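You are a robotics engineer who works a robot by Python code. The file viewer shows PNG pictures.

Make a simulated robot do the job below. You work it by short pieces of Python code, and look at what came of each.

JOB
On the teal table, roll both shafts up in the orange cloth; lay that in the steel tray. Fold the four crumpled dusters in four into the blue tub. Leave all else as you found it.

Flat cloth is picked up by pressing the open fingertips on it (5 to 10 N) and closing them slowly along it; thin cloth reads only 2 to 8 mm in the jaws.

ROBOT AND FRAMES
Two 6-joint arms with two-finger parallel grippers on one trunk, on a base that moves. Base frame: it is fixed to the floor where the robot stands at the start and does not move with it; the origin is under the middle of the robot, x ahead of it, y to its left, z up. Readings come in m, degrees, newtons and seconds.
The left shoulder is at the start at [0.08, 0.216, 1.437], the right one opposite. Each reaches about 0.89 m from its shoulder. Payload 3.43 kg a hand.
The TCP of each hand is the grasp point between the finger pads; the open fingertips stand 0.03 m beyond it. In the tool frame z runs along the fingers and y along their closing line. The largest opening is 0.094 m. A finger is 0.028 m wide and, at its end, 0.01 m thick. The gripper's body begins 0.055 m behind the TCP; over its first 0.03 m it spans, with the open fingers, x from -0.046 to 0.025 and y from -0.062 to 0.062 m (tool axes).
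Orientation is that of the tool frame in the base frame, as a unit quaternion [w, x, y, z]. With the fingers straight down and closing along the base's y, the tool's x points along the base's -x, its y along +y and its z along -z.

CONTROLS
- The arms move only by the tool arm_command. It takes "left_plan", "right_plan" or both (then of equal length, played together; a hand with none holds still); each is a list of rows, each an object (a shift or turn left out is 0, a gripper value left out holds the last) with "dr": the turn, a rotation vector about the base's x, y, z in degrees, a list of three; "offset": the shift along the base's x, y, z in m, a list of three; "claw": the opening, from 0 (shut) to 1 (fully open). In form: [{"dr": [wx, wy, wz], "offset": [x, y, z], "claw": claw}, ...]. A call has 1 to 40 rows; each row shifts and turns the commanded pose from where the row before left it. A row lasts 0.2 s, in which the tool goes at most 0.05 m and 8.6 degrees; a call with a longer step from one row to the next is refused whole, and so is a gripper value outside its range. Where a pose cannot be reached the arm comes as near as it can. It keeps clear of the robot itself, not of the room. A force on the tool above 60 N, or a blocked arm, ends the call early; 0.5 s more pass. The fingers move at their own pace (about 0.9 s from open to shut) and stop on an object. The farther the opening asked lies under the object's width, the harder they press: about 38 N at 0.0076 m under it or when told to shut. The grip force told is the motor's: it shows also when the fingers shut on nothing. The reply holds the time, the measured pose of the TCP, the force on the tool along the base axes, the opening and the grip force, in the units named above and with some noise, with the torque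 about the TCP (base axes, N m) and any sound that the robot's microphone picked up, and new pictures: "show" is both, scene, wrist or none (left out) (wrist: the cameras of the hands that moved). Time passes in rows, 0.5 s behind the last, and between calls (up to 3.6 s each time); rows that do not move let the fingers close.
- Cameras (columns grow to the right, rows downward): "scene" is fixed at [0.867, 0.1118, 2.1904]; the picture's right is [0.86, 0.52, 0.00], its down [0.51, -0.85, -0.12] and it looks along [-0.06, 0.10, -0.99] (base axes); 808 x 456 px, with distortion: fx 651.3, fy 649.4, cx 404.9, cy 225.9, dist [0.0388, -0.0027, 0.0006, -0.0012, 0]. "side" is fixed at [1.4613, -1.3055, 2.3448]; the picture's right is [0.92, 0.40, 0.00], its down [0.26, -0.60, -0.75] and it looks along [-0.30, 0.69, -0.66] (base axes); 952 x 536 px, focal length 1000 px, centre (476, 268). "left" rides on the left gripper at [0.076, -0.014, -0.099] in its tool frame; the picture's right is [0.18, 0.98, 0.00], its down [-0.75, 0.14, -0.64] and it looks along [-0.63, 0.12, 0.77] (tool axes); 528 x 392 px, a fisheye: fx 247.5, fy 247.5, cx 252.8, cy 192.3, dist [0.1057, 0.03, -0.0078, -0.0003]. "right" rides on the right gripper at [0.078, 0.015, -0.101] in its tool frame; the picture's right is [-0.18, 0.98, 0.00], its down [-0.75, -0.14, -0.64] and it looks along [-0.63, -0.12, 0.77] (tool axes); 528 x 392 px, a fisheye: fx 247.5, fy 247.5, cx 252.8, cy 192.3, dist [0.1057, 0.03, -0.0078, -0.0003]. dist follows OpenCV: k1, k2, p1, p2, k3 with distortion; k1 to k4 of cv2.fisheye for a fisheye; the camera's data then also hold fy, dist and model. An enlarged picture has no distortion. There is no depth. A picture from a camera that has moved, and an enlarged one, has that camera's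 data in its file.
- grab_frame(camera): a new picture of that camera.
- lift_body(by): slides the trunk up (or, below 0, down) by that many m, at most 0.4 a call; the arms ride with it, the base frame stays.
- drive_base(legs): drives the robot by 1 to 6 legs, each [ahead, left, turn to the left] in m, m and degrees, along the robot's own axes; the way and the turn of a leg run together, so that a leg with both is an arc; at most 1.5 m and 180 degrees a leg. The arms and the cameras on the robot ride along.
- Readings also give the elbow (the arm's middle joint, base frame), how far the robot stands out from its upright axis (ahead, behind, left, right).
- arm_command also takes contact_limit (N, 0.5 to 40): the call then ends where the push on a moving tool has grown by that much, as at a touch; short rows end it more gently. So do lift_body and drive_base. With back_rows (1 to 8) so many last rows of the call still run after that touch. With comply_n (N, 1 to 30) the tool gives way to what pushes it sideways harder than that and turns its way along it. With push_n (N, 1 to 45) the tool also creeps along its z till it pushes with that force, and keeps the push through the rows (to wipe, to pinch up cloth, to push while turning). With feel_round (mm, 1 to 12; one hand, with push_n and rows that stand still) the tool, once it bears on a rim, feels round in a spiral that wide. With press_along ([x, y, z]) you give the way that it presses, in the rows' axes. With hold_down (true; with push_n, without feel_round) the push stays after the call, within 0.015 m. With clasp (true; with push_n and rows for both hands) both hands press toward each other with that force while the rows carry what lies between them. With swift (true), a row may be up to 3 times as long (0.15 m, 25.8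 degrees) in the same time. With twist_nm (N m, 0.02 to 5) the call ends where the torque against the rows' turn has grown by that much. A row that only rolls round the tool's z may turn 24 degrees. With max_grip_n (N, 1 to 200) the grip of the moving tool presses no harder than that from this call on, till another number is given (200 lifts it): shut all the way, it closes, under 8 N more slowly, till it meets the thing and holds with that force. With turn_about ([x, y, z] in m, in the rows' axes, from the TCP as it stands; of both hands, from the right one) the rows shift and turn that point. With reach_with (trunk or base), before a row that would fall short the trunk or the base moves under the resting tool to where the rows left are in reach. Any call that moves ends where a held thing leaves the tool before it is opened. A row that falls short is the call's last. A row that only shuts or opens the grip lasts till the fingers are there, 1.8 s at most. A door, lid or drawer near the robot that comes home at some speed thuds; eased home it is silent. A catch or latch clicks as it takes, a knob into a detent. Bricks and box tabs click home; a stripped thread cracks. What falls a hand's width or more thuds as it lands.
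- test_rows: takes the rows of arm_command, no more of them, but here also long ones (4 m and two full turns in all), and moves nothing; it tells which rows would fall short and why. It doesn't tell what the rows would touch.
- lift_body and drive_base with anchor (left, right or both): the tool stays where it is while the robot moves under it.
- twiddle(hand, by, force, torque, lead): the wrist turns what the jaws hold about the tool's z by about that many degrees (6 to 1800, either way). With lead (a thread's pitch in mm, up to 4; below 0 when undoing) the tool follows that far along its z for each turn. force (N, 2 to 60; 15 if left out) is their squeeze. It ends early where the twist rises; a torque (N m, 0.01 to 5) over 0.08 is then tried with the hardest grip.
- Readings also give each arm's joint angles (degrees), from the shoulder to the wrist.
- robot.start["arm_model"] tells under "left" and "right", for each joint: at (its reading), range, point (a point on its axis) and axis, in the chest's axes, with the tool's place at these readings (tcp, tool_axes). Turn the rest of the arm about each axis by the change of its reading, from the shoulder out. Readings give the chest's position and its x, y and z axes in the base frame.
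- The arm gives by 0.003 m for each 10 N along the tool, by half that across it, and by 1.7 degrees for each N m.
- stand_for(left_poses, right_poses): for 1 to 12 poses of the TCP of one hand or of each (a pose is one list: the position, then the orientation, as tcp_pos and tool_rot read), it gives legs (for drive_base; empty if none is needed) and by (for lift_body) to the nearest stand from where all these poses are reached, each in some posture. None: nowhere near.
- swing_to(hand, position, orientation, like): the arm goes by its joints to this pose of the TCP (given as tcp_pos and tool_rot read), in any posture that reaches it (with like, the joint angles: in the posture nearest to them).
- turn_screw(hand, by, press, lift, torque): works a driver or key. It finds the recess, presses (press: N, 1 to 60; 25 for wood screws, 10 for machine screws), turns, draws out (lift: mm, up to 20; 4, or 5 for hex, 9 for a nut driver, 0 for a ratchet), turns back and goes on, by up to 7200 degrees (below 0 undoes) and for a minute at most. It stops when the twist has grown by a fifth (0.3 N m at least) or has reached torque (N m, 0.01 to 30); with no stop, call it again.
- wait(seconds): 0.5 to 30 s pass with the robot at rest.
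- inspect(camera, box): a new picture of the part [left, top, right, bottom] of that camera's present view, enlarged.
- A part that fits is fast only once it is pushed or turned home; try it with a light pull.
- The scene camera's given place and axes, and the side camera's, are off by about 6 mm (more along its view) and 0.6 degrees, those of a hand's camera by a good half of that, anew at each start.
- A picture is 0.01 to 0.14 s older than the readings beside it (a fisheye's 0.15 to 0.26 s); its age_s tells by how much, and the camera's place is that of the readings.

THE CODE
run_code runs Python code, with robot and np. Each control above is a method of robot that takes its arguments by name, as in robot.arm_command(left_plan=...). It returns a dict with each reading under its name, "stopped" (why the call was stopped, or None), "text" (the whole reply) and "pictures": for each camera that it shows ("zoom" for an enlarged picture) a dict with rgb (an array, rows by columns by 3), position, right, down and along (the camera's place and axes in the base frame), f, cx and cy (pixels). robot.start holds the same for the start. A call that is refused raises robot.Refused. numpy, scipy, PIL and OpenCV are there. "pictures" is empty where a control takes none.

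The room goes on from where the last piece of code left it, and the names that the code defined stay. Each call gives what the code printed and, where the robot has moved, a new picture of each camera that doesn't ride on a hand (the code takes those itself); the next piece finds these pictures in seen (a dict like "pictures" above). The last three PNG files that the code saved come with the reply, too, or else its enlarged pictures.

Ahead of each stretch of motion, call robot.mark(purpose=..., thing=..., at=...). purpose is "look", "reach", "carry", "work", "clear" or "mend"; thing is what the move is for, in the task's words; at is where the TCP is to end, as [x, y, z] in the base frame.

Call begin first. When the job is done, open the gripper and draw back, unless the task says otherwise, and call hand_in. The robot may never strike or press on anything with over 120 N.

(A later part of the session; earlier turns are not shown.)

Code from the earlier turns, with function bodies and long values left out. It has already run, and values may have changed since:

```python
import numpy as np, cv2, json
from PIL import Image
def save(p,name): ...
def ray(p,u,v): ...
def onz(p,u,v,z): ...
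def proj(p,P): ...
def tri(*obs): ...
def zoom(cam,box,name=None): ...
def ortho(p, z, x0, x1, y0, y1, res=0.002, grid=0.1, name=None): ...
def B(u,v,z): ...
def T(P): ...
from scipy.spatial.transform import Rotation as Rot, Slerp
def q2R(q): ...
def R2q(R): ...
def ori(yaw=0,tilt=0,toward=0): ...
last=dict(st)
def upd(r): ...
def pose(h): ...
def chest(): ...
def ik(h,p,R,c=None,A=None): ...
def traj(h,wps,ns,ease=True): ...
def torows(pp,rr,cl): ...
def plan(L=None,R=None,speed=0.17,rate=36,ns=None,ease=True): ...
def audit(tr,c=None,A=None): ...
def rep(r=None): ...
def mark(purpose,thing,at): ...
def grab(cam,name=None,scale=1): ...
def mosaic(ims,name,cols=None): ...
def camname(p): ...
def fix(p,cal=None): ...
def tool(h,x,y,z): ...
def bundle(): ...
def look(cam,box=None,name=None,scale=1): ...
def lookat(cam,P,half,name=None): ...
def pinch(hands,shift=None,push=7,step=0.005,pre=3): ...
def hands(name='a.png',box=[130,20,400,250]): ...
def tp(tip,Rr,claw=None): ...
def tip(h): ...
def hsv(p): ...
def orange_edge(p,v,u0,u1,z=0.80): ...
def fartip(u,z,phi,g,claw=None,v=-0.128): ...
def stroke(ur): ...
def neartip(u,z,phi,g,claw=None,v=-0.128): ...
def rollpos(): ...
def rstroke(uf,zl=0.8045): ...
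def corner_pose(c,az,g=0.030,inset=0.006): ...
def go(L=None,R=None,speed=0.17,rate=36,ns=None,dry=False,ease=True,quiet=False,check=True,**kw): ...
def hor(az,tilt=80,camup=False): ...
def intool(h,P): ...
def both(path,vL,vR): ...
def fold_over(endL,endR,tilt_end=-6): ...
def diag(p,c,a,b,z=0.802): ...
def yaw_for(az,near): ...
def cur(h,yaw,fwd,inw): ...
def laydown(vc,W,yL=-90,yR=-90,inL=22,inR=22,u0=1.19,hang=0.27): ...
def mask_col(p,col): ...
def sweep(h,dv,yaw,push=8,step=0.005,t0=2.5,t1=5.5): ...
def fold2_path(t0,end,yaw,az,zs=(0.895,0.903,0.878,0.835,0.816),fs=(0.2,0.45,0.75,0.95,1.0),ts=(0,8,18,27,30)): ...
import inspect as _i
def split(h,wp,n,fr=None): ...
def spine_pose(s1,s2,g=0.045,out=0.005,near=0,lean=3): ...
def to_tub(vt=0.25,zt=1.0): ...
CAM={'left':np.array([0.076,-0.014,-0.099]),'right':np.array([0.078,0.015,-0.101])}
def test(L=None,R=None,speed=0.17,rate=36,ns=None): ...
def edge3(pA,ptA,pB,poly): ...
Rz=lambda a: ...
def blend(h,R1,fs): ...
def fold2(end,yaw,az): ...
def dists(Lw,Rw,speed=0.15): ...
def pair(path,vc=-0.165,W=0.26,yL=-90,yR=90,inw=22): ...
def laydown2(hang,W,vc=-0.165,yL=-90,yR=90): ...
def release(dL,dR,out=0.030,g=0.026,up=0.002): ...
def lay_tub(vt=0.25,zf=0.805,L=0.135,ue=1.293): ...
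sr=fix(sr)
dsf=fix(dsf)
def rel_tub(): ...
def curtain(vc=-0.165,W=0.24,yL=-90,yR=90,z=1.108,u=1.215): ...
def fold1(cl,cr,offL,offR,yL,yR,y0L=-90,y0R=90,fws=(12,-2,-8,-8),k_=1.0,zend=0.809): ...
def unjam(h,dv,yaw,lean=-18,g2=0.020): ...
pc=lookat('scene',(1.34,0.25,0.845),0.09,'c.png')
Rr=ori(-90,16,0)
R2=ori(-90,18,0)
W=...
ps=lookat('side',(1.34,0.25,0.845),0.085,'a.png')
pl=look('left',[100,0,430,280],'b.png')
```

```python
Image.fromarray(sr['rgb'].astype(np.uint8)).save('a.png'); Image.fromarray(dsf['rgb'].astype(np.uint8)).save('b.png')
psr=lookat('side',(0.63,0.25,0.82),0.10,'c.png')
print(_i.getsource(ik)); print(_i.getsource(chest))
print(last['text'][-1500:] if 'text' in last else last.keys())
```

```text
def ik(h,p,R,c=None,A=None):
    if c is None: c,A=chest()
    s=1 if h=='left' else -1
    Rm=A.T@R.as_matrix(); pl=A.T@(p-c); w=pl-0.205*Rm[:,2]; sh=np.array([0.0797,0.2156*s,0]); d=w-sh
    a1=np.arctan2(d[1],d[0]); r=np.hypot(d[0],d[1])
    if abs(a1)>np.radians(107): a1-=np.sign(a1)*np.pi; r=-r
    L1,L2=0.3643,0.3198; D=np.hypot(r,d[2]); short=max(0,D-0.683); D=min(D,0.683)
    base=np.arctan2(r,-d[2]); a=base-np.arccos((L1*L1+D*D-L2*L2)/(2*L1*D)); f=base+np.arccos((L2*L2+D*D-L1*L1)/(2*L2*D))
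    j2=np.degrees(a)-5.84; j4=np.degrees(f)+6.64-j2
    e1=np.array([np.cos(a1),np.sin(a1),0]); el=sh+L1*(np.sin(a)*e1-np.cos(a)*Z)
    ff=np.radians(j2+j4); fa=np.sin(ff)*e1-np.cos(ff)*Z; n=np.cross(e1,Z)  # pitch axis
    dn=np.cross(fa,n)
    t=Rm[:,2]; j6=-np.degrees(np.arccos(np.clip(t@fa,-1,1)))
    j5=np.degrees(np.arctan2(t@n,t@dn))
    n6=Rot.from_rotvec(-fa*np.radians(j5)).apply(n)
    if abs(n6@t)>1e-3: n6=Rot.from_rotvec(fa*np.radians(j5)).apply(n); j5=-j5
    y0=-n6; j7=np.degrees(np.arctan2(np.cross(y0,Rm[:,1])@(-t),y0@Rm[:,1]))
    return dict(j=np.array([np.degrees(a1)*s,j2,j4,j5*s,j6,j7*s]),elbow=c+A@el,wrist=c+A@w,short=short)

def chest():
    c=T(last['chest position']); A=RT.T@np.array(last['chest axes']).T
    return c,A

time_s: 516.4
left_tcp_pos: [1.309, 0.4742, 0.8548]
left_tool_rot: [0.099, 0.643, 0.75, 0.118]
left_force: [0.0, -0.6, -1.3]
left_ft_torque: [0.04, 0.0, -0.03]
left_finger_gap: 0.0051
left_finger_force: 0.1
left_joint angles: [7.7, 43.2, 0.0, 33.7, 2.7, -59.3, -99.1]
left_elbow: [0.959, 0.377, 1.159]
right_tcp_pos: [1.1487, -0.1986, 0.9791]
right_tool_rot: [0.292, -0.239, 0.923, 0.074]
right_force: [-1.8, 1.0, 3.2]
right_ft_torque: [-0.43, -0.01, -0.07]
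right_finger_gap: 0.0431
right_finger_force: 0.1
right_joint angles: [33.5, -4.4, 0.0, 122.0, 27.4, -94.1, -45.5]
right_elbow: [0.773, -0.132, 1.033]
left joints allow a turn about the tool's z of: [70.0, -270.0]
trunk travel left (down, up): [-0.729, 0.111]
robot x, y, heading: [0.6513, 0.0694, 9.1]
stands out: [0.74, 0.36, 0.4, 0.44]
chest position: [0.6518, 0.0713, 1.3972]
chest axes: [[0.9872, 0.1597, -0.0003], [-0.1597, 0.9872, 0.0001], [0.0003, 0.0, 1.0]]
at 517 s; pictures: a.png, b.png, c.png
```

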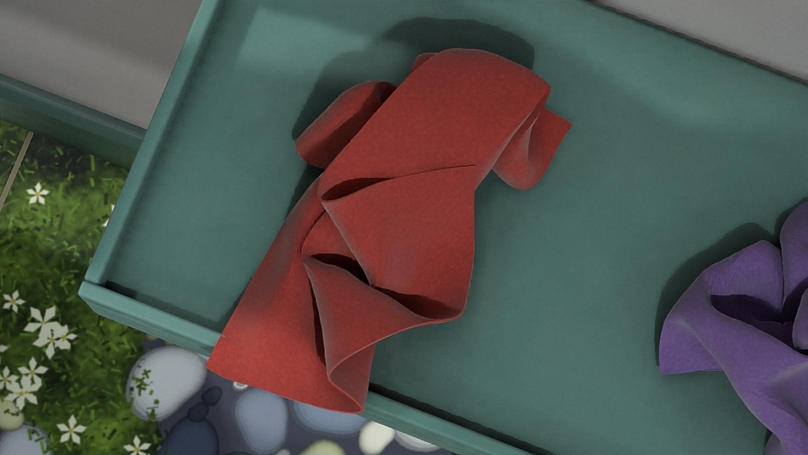

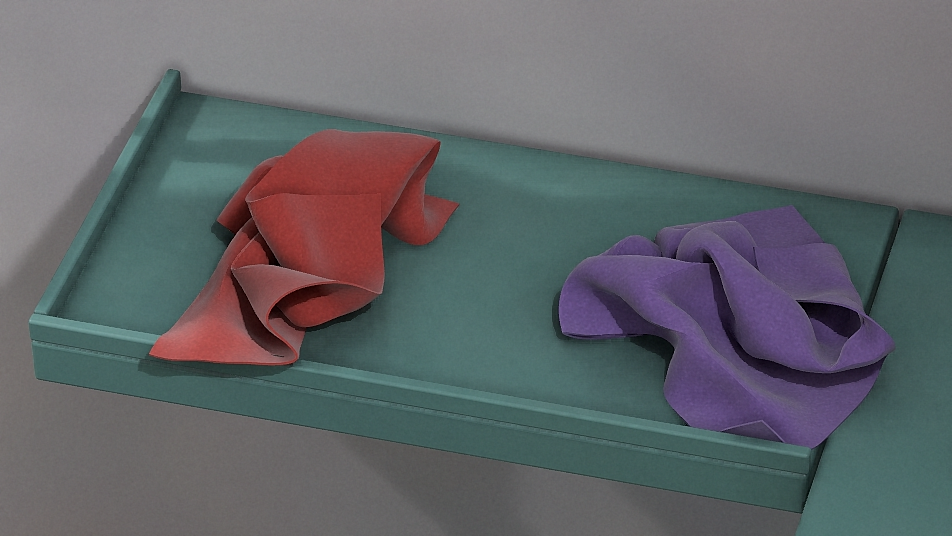

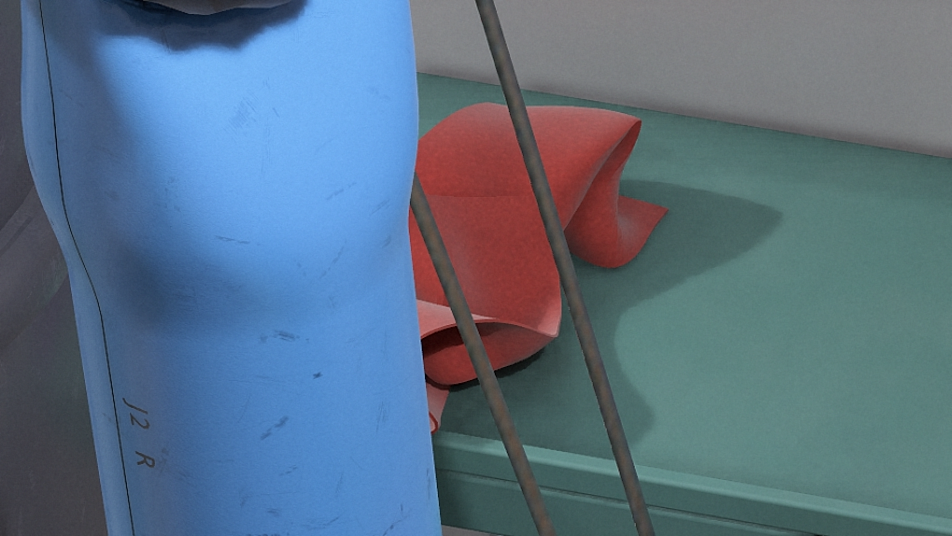

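```python
t0=tip('left')
W=[tp((t0[0]-0.002,t0[1],0.855),ori(-90,17,0)),tp((1.33,0.255,0.915),ori(-88,14,0),0.015),tp((1.20,0.23,0.95),ori(-78,6,0),0.03),tp((1.03,0.205,0.945),ori(-60,0,0),0.04)]
test(W,None,[0.1,0.17,0.2,0.2])
mark('clear','purple duster',W[-1][0])
r=go(L=W,speed=[0.1,0.17,0.2,0.2])
ps=lookat('side',(1.34,0.25,0.845),0.10,'a.png')
pc=lookat('scene',(1.34,0.25,0.845),0.13,'b.png')
```

```text
[2 3 4 5] 14 left hand would fall short: row 11, 12, 13, 14 (row 11: joint 5 at its end (1 is at the shoulder); short by 0.041 m and 4.0 degrees; the last pose is in reach with the trunk moved by 0.05 m; with reach_with the robot looks for a place from which the rows are in reach)
left jmin [   4.   -4.   34.   -0. -124.  -99.] jmax [  8.  43. 128.   3. -59. -64.] jend [   4.   -4.  128.    0. -124.  -64.] elbow vmax 0.222 zmin 1.033 wrist vmax 0.264 cam vmax 0.340 zmin 0.945
left n 14 jmin [   4.   -4.   34.   -0. -124.  -99.] jmax [  8.  43. 128.   3. -59. -64.] short 0.000 elbow zmin 1.033 vmax 0.222 wrist vmax 0.264 umax 1.306 zmin 1.050
[2 3 4 5]
Traceback (most recent call last):
  File "code214", line 6, in <module>
    r=go(L=W,speed=[0.1,0.17,0.2,0.2])
  File "code48", line 13, in go
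    audit(tr); print(n_); raise RuntimeError('NOT MOVED: '+t+str(bad))
                          ^^^^^^^^^^^^^^^^^^^^^^^^^^^^^^^^^^^^^^^^^^^^
RuntimeError: NOT MOVED: left hand would fall short: row 11, 12, 13, 14 (row 11: joint 5 at its end (1 is at the shoulder); short by 0.041 m and 4.0 degrees; the last pose is in reach with the trunk moved by 0.05 m; with reach_with the robot looks for a place from which the rows are in reach)[]
at 517 s; pictures: scene, side
```

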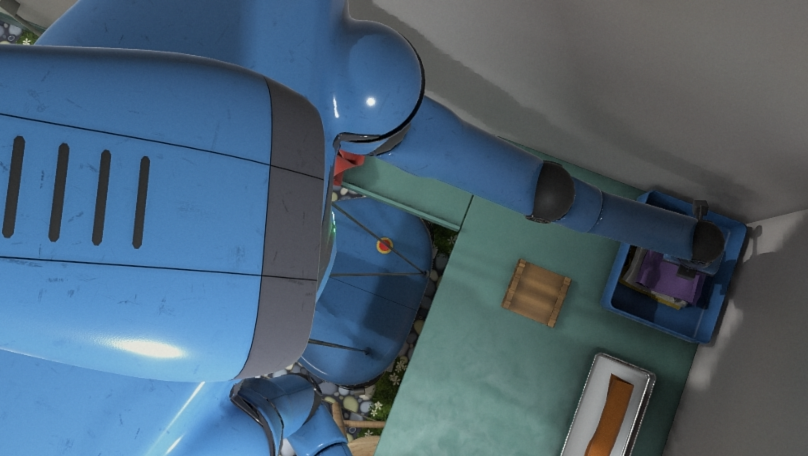

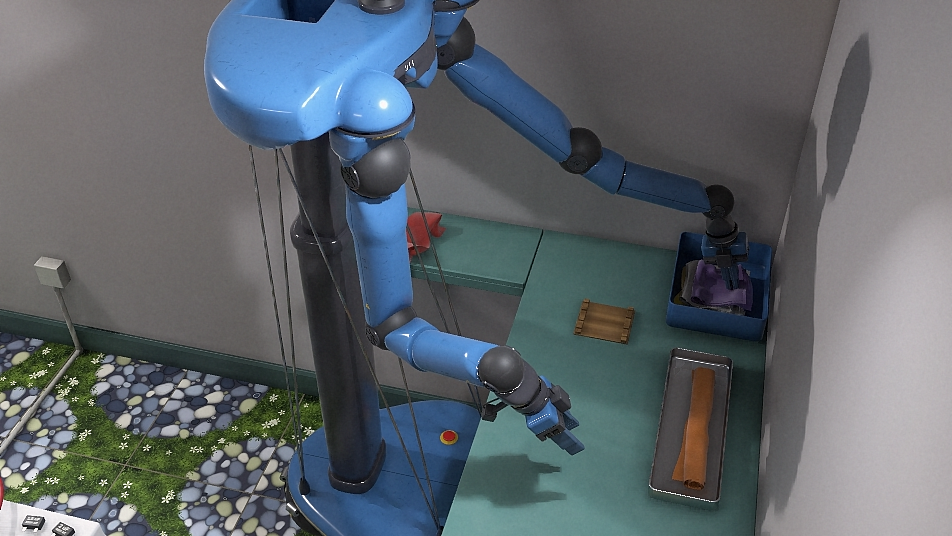

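```python
W=[tp((t0[0]-0.002,t0[1],0.855),ori(-90,17,0)),tp((1.33,0.255,0.915),ori(-88,14,0),0.015),tp((1.21,0.23,0.935),ori(-78,11,0),0.03),tp((1.06,0.205,0.925),ori(-60,9,0),0.04)]
test(W,None,[0.1,0.17,0.2,0.2])
mark('clear','purple duster',W[-1][0])
r=go(L=W,speed=[0.1,0.17,0.2,0.2])
ps=lookat('side',(1.34,0.25,0.845),0.10,'a.png')
pc=lookat('scene',(1.34,0.25,0.845),0.13,'b.png')
```

```text
[2 3 4 4] 13 every row is in reach
left jmin [   4.   -7.   34.    1. -111.  -99.] jmax [  8.  43. 126.   3. -59. -64.] jend [   4.   -7.  126.    1. -111.  -64.] elbow vmax 0.222 zmin 1.033 wrist vmax 0.264 cam vmax 0.340 zmin 0.945
left [1.0542 0.205  0.9546] z [ 0.16 -0.   -0.99] F [ 0.9 -0.5  0. ] gap 0.04 grip 0.0
right [ 1.1035 -0.3759  0.9792] z [ 0.54  0.19 -0.82] F [-1.3  1.1  3.3] gap 0.0431 grip 0.0
  > left joints allow a turn about the tool's z of: [100.0, -230.0]
at 520 s; pictures: scene, side, a.png, b.png
```

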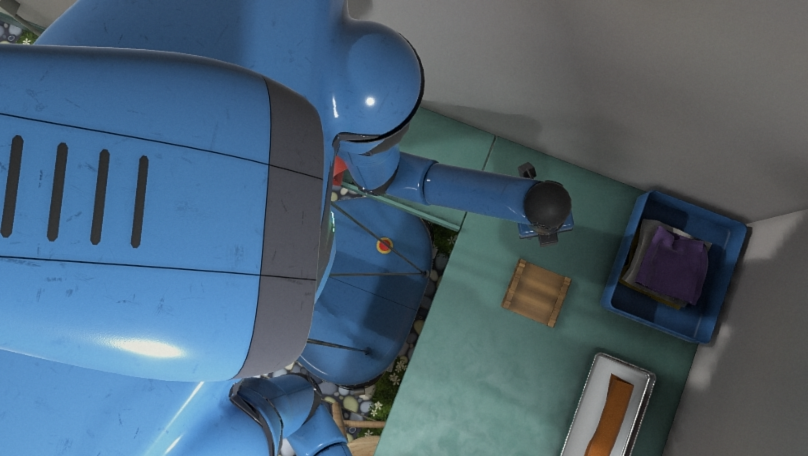

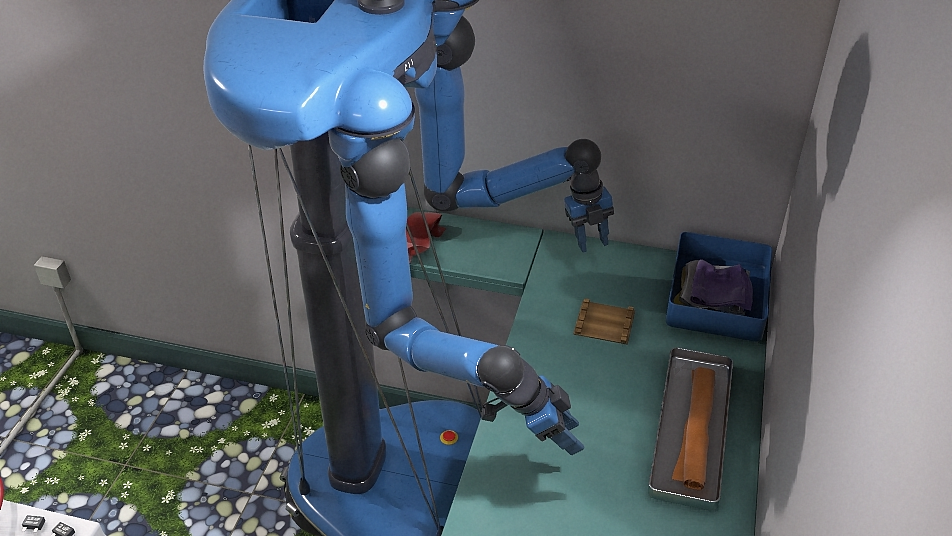

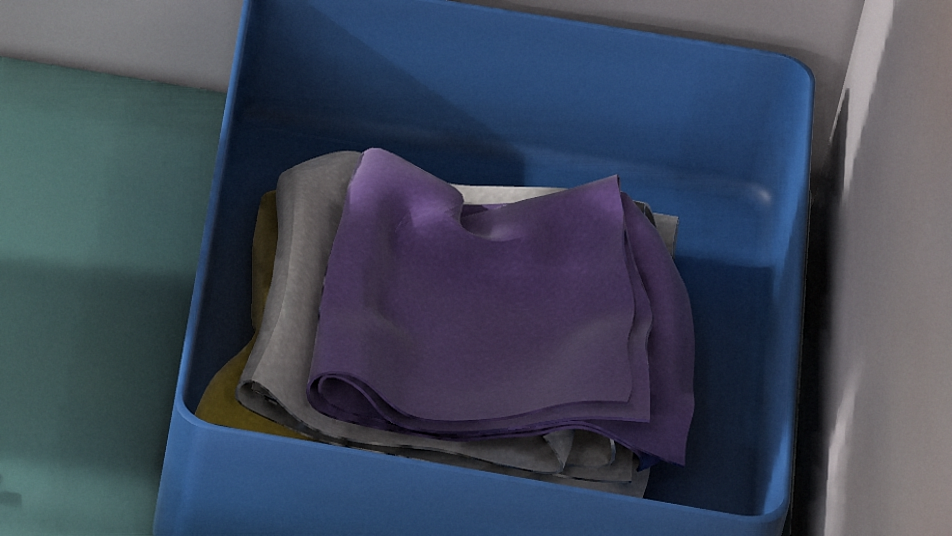

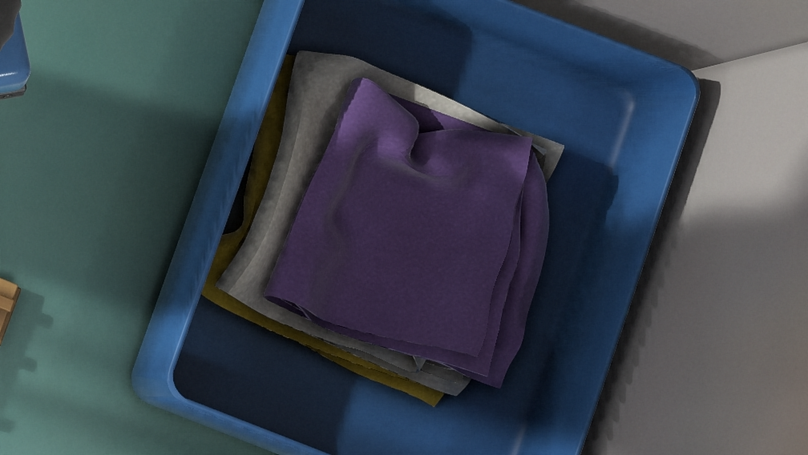

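```python
stand0=np.array(last['robot x, y, heading']); print(stand0)
p_=pose('left')[0]+np.array([-0.36,0,0])
mark('reach','red duster',p_)
r=upd(robot.drive_base(legs=[[-0.36,0,0]])); rep(r); print(r['stopped'],r['robot x, y, heading'],T(list(r['robot x, y, heading'][:2])+[0]))
ps=lookat('side',(0.62,0.25,0.82),0.11,'a.png')
pl=lookat('left',(0.62,0.25,0.82),0.13,'b.png')
pc=lookat('scene',(0.62,0.25,0.82),0.14,'c.png')
```

```text
[0.6513 0.0694 9.1   ]
left [0.6991 0.2013 0.9551] z [ 0.16 -0.   -0.99] F [ 1.1 -0.2  1. ] gap 0.04 grip 0.1
right [ 0.743  -0.3796  0.9796] z [ 0.54  0.19 -0.82] F [-1.9 -0.1  2.4] gap 0.0431 grip 0.1
None [0.3008, 0.0157, 8.6] [ 0.2996 -0.0315  0.    ]
at 523 s; pictures: scene, side, a.png, b.png, c.png
```

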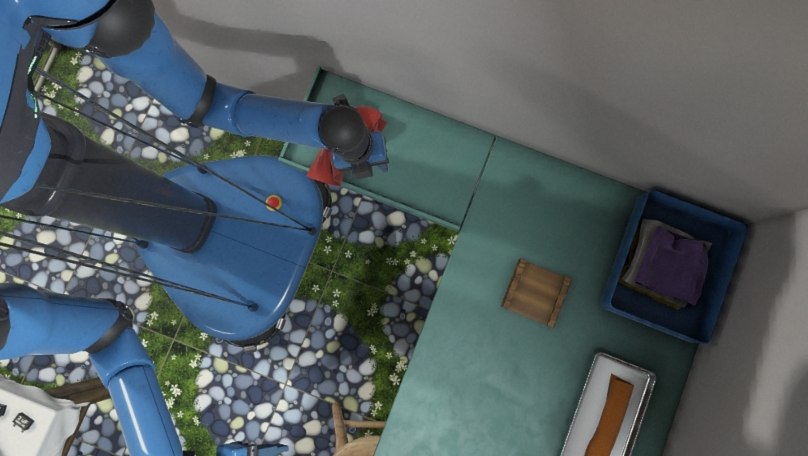

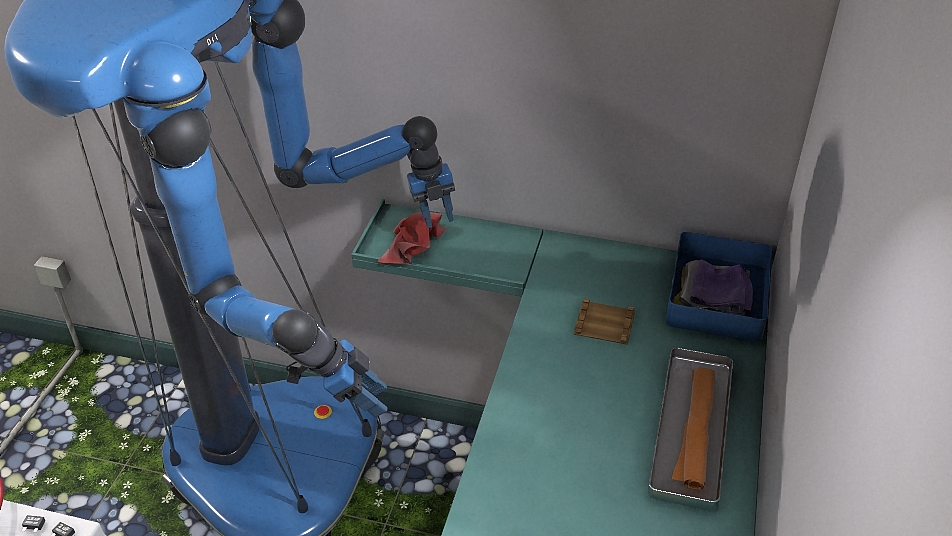

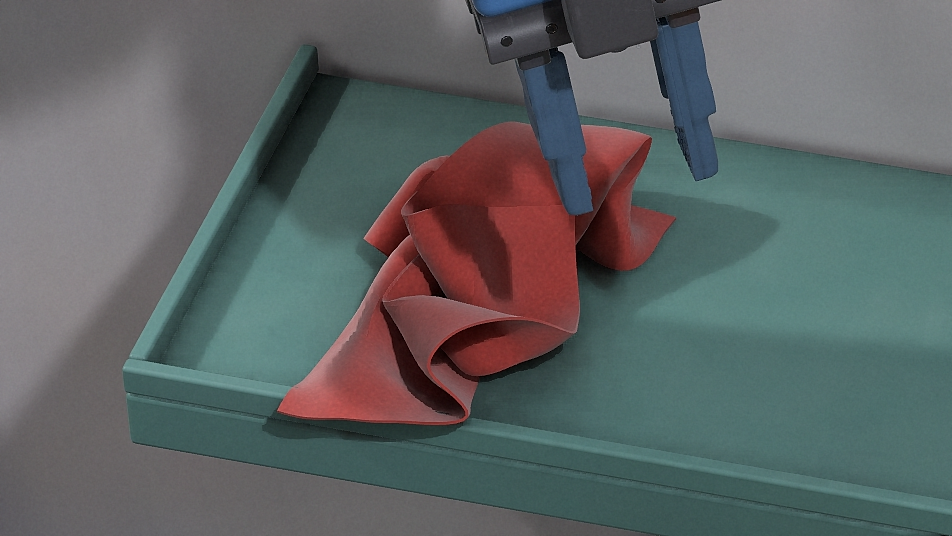

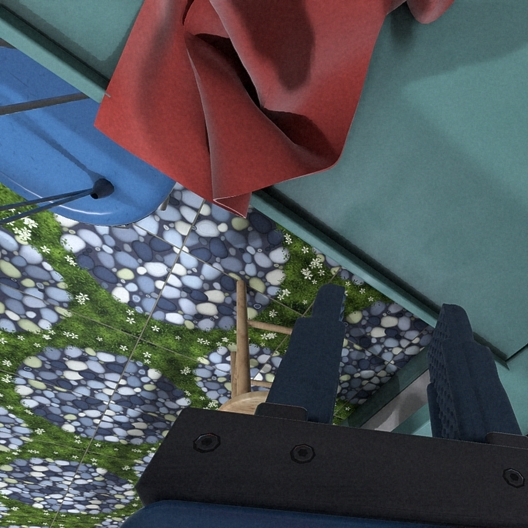

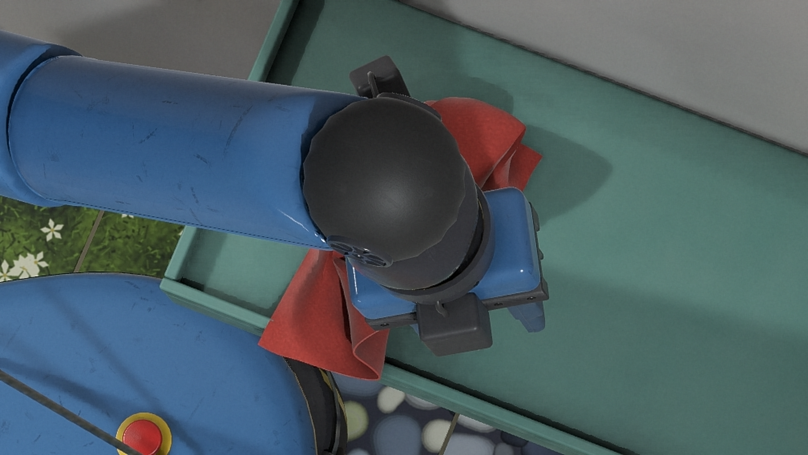

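```python
C4,e=tri((ps,365,238),(sr,297,148)); print('C4',C4,e)
C1,e=tri((ps,279,411),(sr,207,366),(pl,94,125)); print('C1',C1,e)
print('C3',tri((ps,676,217),(sr,571,125)))
pl0=look('left',None,'c.png',2)
ps2=lookat('side',(0.585,0.28,0.82),0.05,'a.png')
s=sr['rgb'][40:240,270:470].astype(np.uint8); Image.fromarray(s).resize((800,800),Image.BICUBIC).save('b.png')
```

```text
C4 [0.5628 0.2663 0.8132] 0.0009647092473587734
C1 [0.5633 0.1529 0.8121] 0.001197971325121016
C3 (array([0.6795, 0.3282, 0.7999]), np.float64(0.0014462860554044017))
at 523 s; pictures: c.png, a.png, b.png
```

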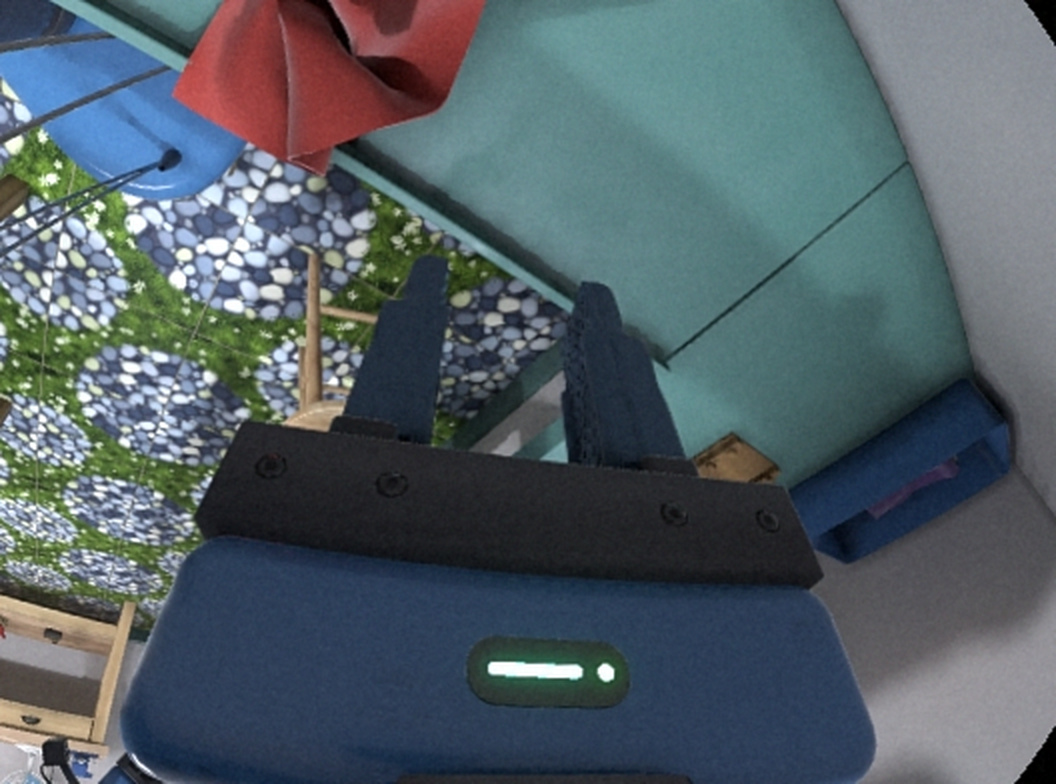

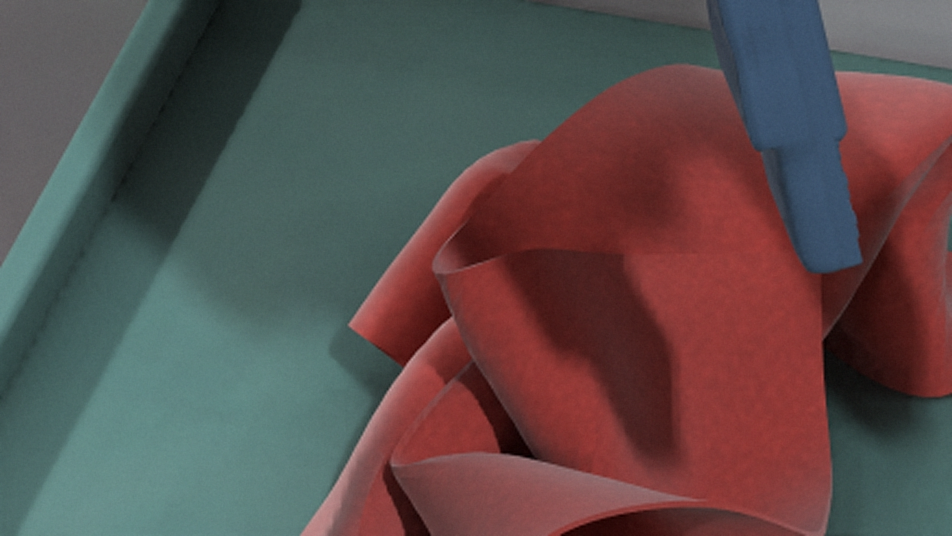

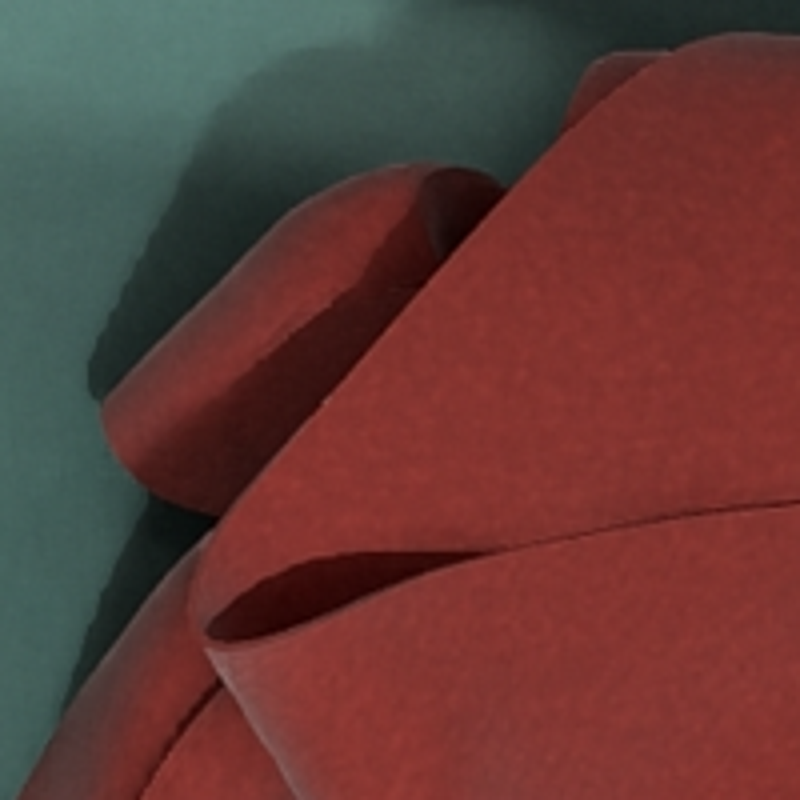

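```python
print('C2',tri((dsf,382,194),(sr,475,165)))
print('hem end',tri((dsf,383,290),(sr,465,316),(pl,338,165)))
print('flap left fold',tri((dsf,247,198),(sr,322,201)))
print('fold top',tri((dsf,440,142),(sr,550,92)))
a=Image.fromarray(sr['rgb'][60:260,400:600].astype(np.uint8)).resize((700,700),Image.BICUBIC)
b=Image.fromarray(dsf['rgb'][110:270,310:470].astype(np.uint8)).resize((700,700),Image.BICUBIC)
mosaic([np.array(a),np.array(b)],'a.png')
pl2=look('left',[190,0,290,100],'b.png')
pr=lookat('right',(0.6,0.2,0.82),0.12,'c.png')
```

```text
C2 (array([0.6494, 0.2852, 0.8337]), np.float64(0.0016048804663647991))
hem end (array([0.6696, 0.2184, 0.8244]), np.float64(0.0015767518396912566))
flap left fold (array([0.5918, 0.2381, 0.8556]), np.float64(5.0911497251448636e-05))
fold top (array([0.6695, 0.3294, 0.8393]), np.float64(0.0010798605531790503))
a.png tile 700 700
at 523 s; pictures: a.png, b.png, c.png
```

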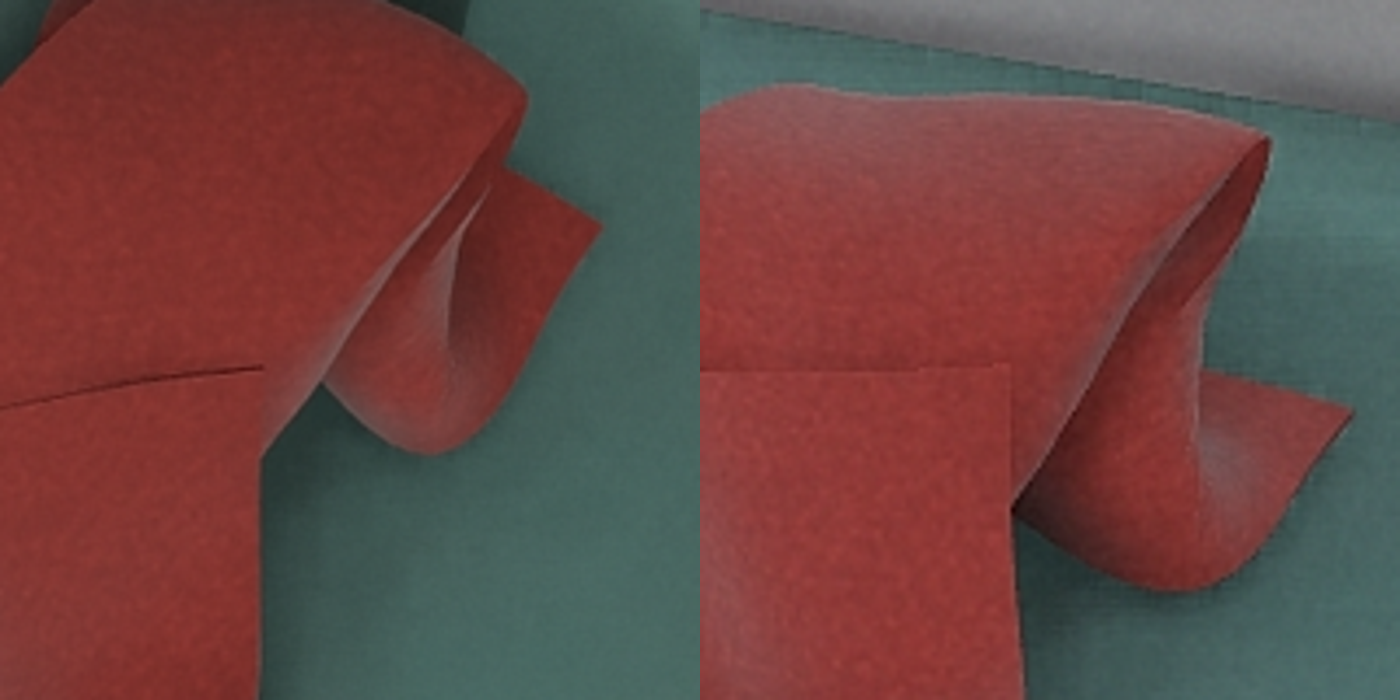

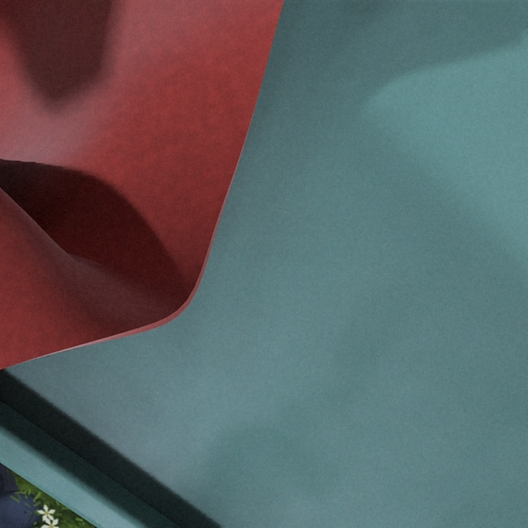

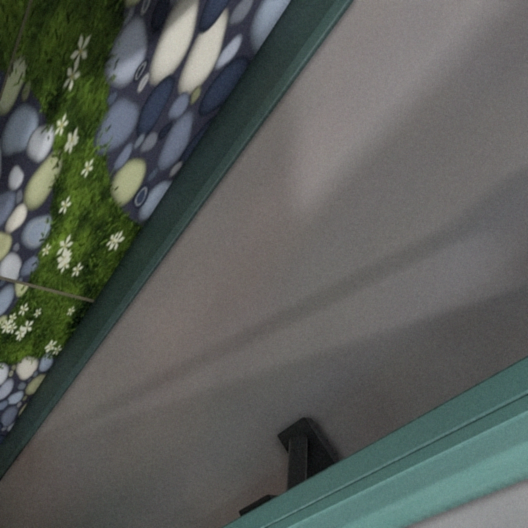

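```python
C2=np.array([0.6494,0.2852,0.8337]); He=np.array([0.6696,0.2184,0.8244])
h=(C2-He)/np.linalg.norm(C2-He)
def hemframe(h,t):
    nin=np.array([-h[1],h[0],0]); nin/=np.linalg.norm(nin); dn=np.cross(nin,h); dn*=-np.sign(dn[2])
    z=nin*np.sin(np.radians(t))+dn*np.cos(np.radians(t)); y=np.cross(z,h)
    return Rot.from_matrix(np.array([h,y,z]).T)
h2=np.array([-0.23,0.962,0.14]); h2/=np.linalg.norm(h2)
c0,A0=chest()
for dz in (0,0.06,0.08,0.10,0.11):
    for t in (40,45,50):
        Rg=hemframe(h2,t); x_,y_,z_=Rg.as_matrix().T
        Hh=C2-0.028*h
        out=[]
        for tp_ in (Hh+0.015*z_-0.018*y_*np.sign(y_[0]), Hh-0.03*z_-0.018*y_*np.sign(y_[0])+np.array([0.01,0,0])):
            p=tp(tp_,Rg)[0]; k=ik('left',p,Rg,c0+np.array([0,0,dz]),A0); out.append((k['j'].round(),round(k['short'],3)))
        print(dz,t,out,'cam',(p+Rg.apply(CAM['left'])).round(3))
print(Rg.as_matrix())
```

```text
0 40 [(array([  11.,   10.,   80.,   -6., -130.,  -87.]), 0), (array([  11.,   16.,   77.,   -6., -134.,  -86.]), 0)] cam [0.73  0.33  0.982]
0 45 [(array([  12.,   13.,   74.,   -6., -132.,  -87.]), 0), (array([  11.,   20.,   70.,   -5., -135.,  -86.]), 0)] cam [0.742 0.334 0.974]
0 50 [(array([  12.,   16.,   67.,   -5., -133.,  -86.]), 0), (array([  11.,   23.,   61.,   -5., -135.,  -86.]), 0)] cam [0.753 0.338 0.966]
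0.06 40 [(array([  11.,   13.,   65.,   -5., -118.,  -85.]), 0), (array([  11.,   18.,   64.,   -5., -122.,  -85.]), 0)] cam [0.73  0.33  0.982]
0.06 45 [(array([  12.,   16.,   58.,   -5., -119.,  -85.]), 0), (array([  11.,   23.,   54.,   -4., -122.,  -85.]), 0)] cam [0.742 0.334 0.974]
0.06 50 [(array([  12.,   21.,   48.,   -4., -119.,  -85.]), 0), (array([  11.,   29.,   41.,   -4., -120.,  -84.]), 0)] cam [0.753 0.338 0.966]
0.08 40 [(array([  11.,   14.,   59.,   -5., -114.,  -85.]), 0), (array([  11.,   19.,   58.,   -5., -118.,  -85.]), 0)] cam [0.73  0.33  0.982]
0.08 45 [(array([  12.,   18.,   51.,   -5., -114.,  -85.]), 0), (array([  11.,   25.,   47.,   -4., -117.,  -84.]), 0)] cam [0.742 0.334 0.974]
0.08 50 [(array([  12.,   24.,   39.,   -4., -113.,  -84.]), 0), (array([  11.,   33.,   30.,   -4., -113.,  -84.]), 0)] cam [0.753 0.338 0.966]
0.1 40 [(array([  11.,   16.,   53.,   -5., -109.,  -85.]), 0), (array([  11.,   21.,   52.,   -5., -113.,  -84.]), 0)] cam [0.73  0.33  0.982]
0.1 45 [(array([  12.,   21.,   42.,   -4., -109.,  -84.]), 0), (array([  11.,   28.,   38.,   -4., -111.,  -84.]), 0)] cam [0.742 0.334 0.974]
0.1 50 [(array([  12.,   30.,   24.,   -4., -104.,  -84.]), 0), (array([  11.,   36.,   19.,   -3., -106.,  -83.]), np.float64(0.007))] cam [0.753 0.338 0.966]
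0.11 40 [(array([  11.,   17.,   49.,   -5., -106.,  -84.]), 0), (array([  11.,   22.,   48.,   -4., -111.,  -84.]), 0)] cam [0.73  0.33  0.982]
0.11 45 [(array([  12.,   23.,   36.,   -4., -105.,  -84.]), 0), (array([  11.,   30.,   32.,   -4., -107.,  -84.]), 0)] cam [0.742 0.334 0.974]
0.11 50 [(array([  12.,   32.,   19.,   -4., -101.,  -83.]), np.float64(0.005)), (array([  11.,   36.,   19.,   -3., -105.,  -83.]), np.float64(0.014))] cam [0.753 0.338 0.966]
[[-0.2302  0.6002 -0.766 ]
 [ 0.963   0.2539 -0.0905]
 [ 0.1401 -0.7585 -0.6364]]
at 523 s; pictures: none, as the robot has not moved
```

```python
Rg=hemframe(h2,43); x_,y_,z_=Rg.as_matrix().T
nout=np.array([h[1],-h[0],0]); nout/=np.linalg.norm(nout)
Hh=C2-0.027*h; g=0.036
pre=Hh+0.016*nout+np.array([0,0,0.002])-y_*g/2
print(Hh,pre)
mark('reach','red duster (corner)',tp(pre,Rg)[0])
r=upd(robot.lift_body(by=0.10,anchor='left')); rep(r); print(r['stopped'],r['chest position'])
W=[tp((0.695,0.235,0.895),ori(-72,18,185),g),tp(pre,Rg,g)]
test(W,None,0.12)
```

```text
[0.6571 0.2596 0.8301] [0.6601 0.2595 0.8443]
left [0.7004 0.2011 0.9541] z [ 0.16 -0.   -0.99] F [ 1.4 -0.6  0.7] gap 0.04 grip 0.1
right [ 0.7442 -0.3792  1.079 ] z [ 0.54  0.19 -0.82] F [-0.5  0.7  2.6] gap 0.0431 grip 0.1
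None [0.2993, 0.0154, 1.4976]
[5 4] 9 every row is in reach
left jmin [   4.  -11.   42.   -5. -112.  -85.] jmax [ 12.  23. 111.   1. -91. -64.] jend [  12.   23.   42.   -5. -109.  -85.] elbow vmax 0.219 zmin 1.133 wrist vmax 0.273 cam vmax 0.337 zmin 0.958
at 524 s; pictures: scene, side
```

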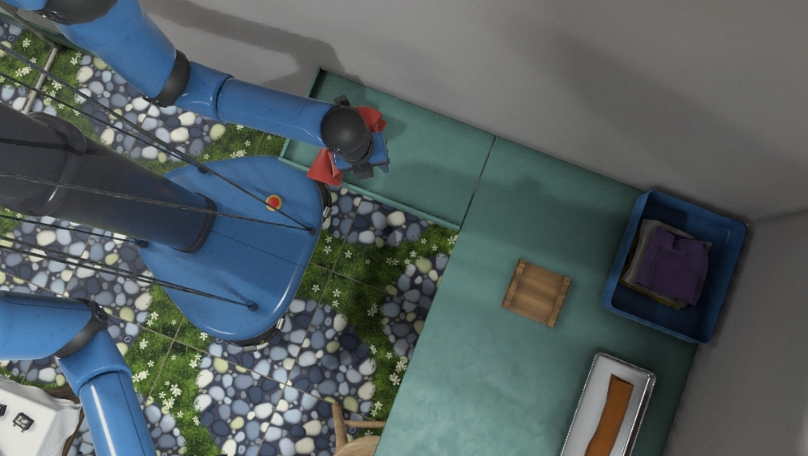

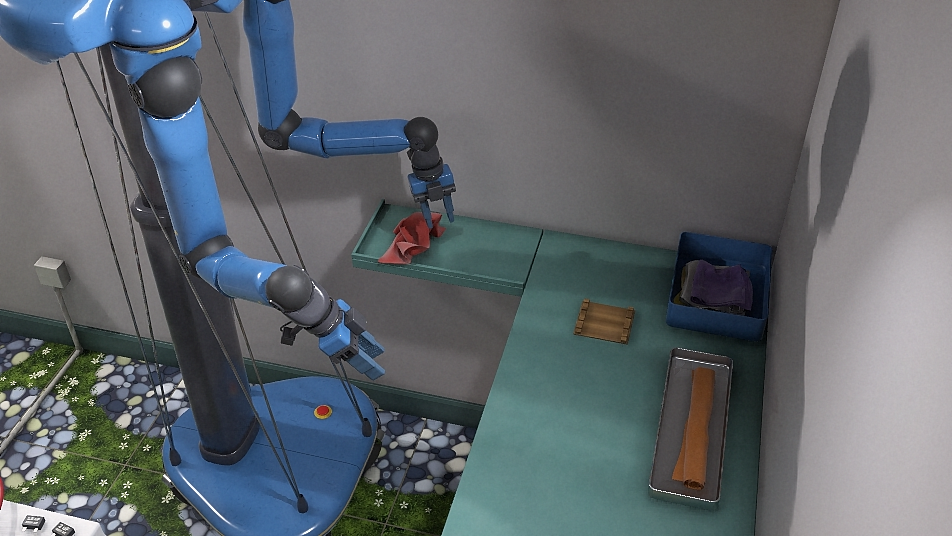

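```python
r=go(L=W,speed=0.12)
ps=lookat('side',(0.65,0.26,0.83),0.06,'a.png')
pl=look('left',[170,40,350,220],'b.png')
```

```text
left [0.6804 0.2614 0.8666] z [-0.69 -0.06 -0.72] F [0.7 0.3 0.8] gap 0.0361 grip 0.0
right [ 0.744  -0.3794  1.0792] z [ 0.54  0.19 -0.82] F [-0.8  0.   3.1] gap 0.0431 grip 0.0
  > left joints allow a turn about the tool's z of: [80.0, -250.0]
at 527 s; pictures: scene, side, a.png, b.png
```

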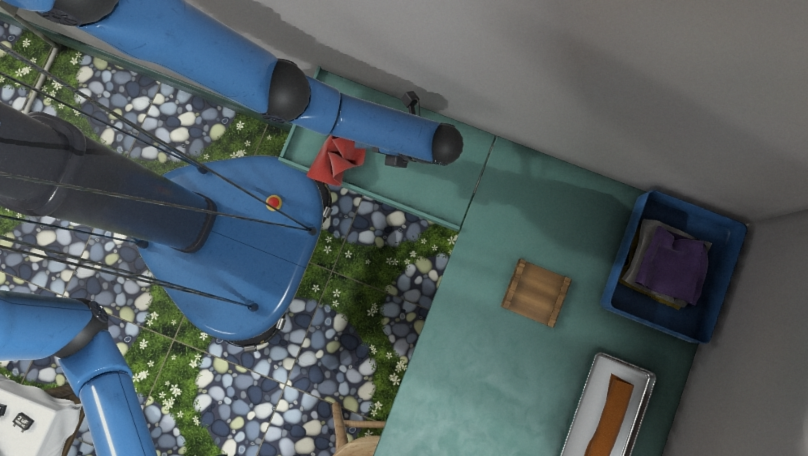

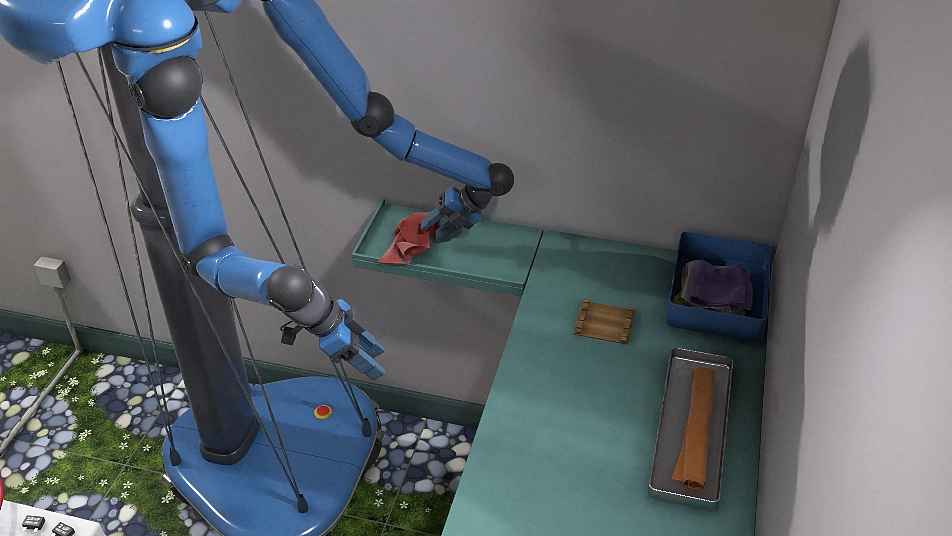

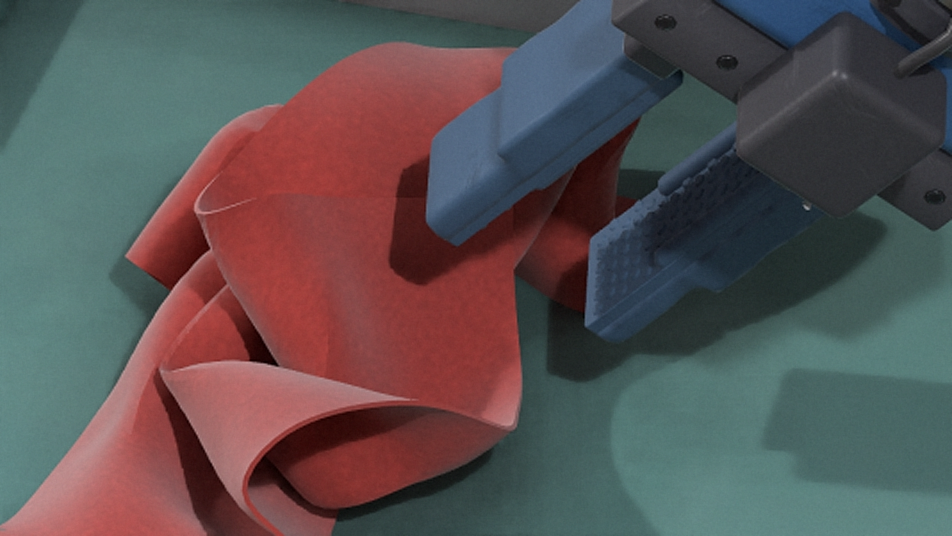

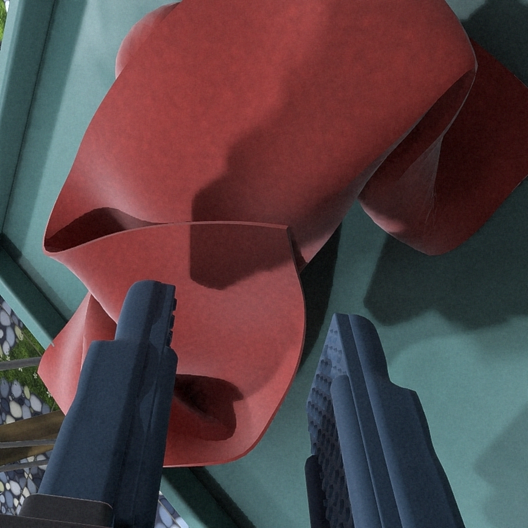

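```python
C2n,e=tri((ps,513,198),(pl,289,227)); print(C2n,e,intool('left',C2n) if True else '')
def curve_tri(pa,qa,pb,poly):
    o,d=ray(pa,*qa); best=None
    poly=np.array(poly,float)
    for i in range(len(poly)-1):
        for f in np.linspace(0,1,21):
            q=poly[i]*(1-f)+poly[i+1]*f; X,e=tri((pa,*qa),(pb,*q))
            if best is None or e<best[1]: best=(X,e)
    return best
hemS=[(513,198),(514,235),(515,272),(517,320),(521,370),(521,400),(515,430)]
for q in [(294,250),(300,275),(304,300),(305,330),(300,365),(285,400),(262,440)]:
    X,e=curve_tri(pl,q,ps,hemS); print(q,X,round(e,4))
print('under', [curve_tri(pl,q,ps,[(575,170),(550,215),(530,250),(515,272),(500,295)]) for q in [(360,195),(335,232),(305,265)]])
print('lower pad edge',tri((ps,592,238),(pl,335,314)), tip('left')+y_*0.018+x_*0.014)
```

```text
[0.6483 0.286  0.8332] 0.002027671059011141 [0.0264 0.0069 0.0448]
(294, 250) [0.6509 0.2831 0.8345] 0.0
(300, 275) [0.6529 0.2769 0.829 ] 0.0
(304, 300) [0.655  0.2702 0.824 ] 0.0001
(305, 330) [0.6577 0.2614 0.8189] 0.0
(300, 365) [0.6614 0.2513 0.8169] 0.0
(285, 400) [0.6648 0.2414 0.8199] 0.0
(262, 440) [0.6683 0.23   0.8259] 0.0
under [(array([0.6585, 0.3015, 0.8311]), np.float64(0.001733030252590382)), (array([0.6457, 0.2825, 0.8068]), np.float64(0.0016151094066836004)), (array([0.6627, 0.2867, 0.8437]), np.float64(0.0022228268745134215))]
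lower pad edge (array([0.6696, 0.2775, 0.832 ]), np.float64(0.001615638650205001)) [0.6689 0.2778 0.8347]
at 527 s; pictures: none, as the robot has not moved
```

```python
h3=np.array([-0.26,0.935,0.24]); h3/=np.linalg.norm(h3)
Rg=hemframe(h3,45); x_,y_,z_=Rg.as_matrix().T
Hs=np.array([0.6562,0.2612,0.8215])
def at_edge(inw,z,ds=0,gap=g,claw=None):
    E=Hs-nout*inw+h*ds; E[2]=z
    return tp(E-y_*gap/2,Rg,claw)
W=[at_edge(-0.006,0.8165),at_edge(0.003,0.8138),at_edge(0.012,0.8145),at_edge(0.014,0.825)]
test(W,None,0.05)
mark('reach','red duster (corner)',W[-1][0])
r=go(L=W,speed=0.05,ns=[3,1,1,2])
ps=lookat('side',(0.65,0.26,0.83),0.06,'a.png')
pl=look('left',[170,40,350,220],'b.png')
```

```text
[2 1 1 2] 6 every row is in reach
left jmin [  10.   20.   28.   -6. -111.  -85.] jmax [  12.   28.   44.   -5. -103.  -78.] jend [  10.   20.   44.   -6. -111.  -78.] elbow vmax 0.219 zmin 1.169 wrist vmax 0.273 cam vmax 0.337 zmin 0.943
left [0.6531 0.2513 0.8579] z [-0.72 -0.03 -0.69] F [-0.2  0.7 -0.3] gap 0.0361 grip 0.0
right [ 0.744  -0.3794  1.0793] z [ 0.54  0.19 -0.82] F [-1.2  0.2  3.5] gap 0.0431 grip 0.1
  > left joints allow a turn about the tool's z of: [90.0, -250.0]
at 529 s; pictures: scene, side, a.png, b.png
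```

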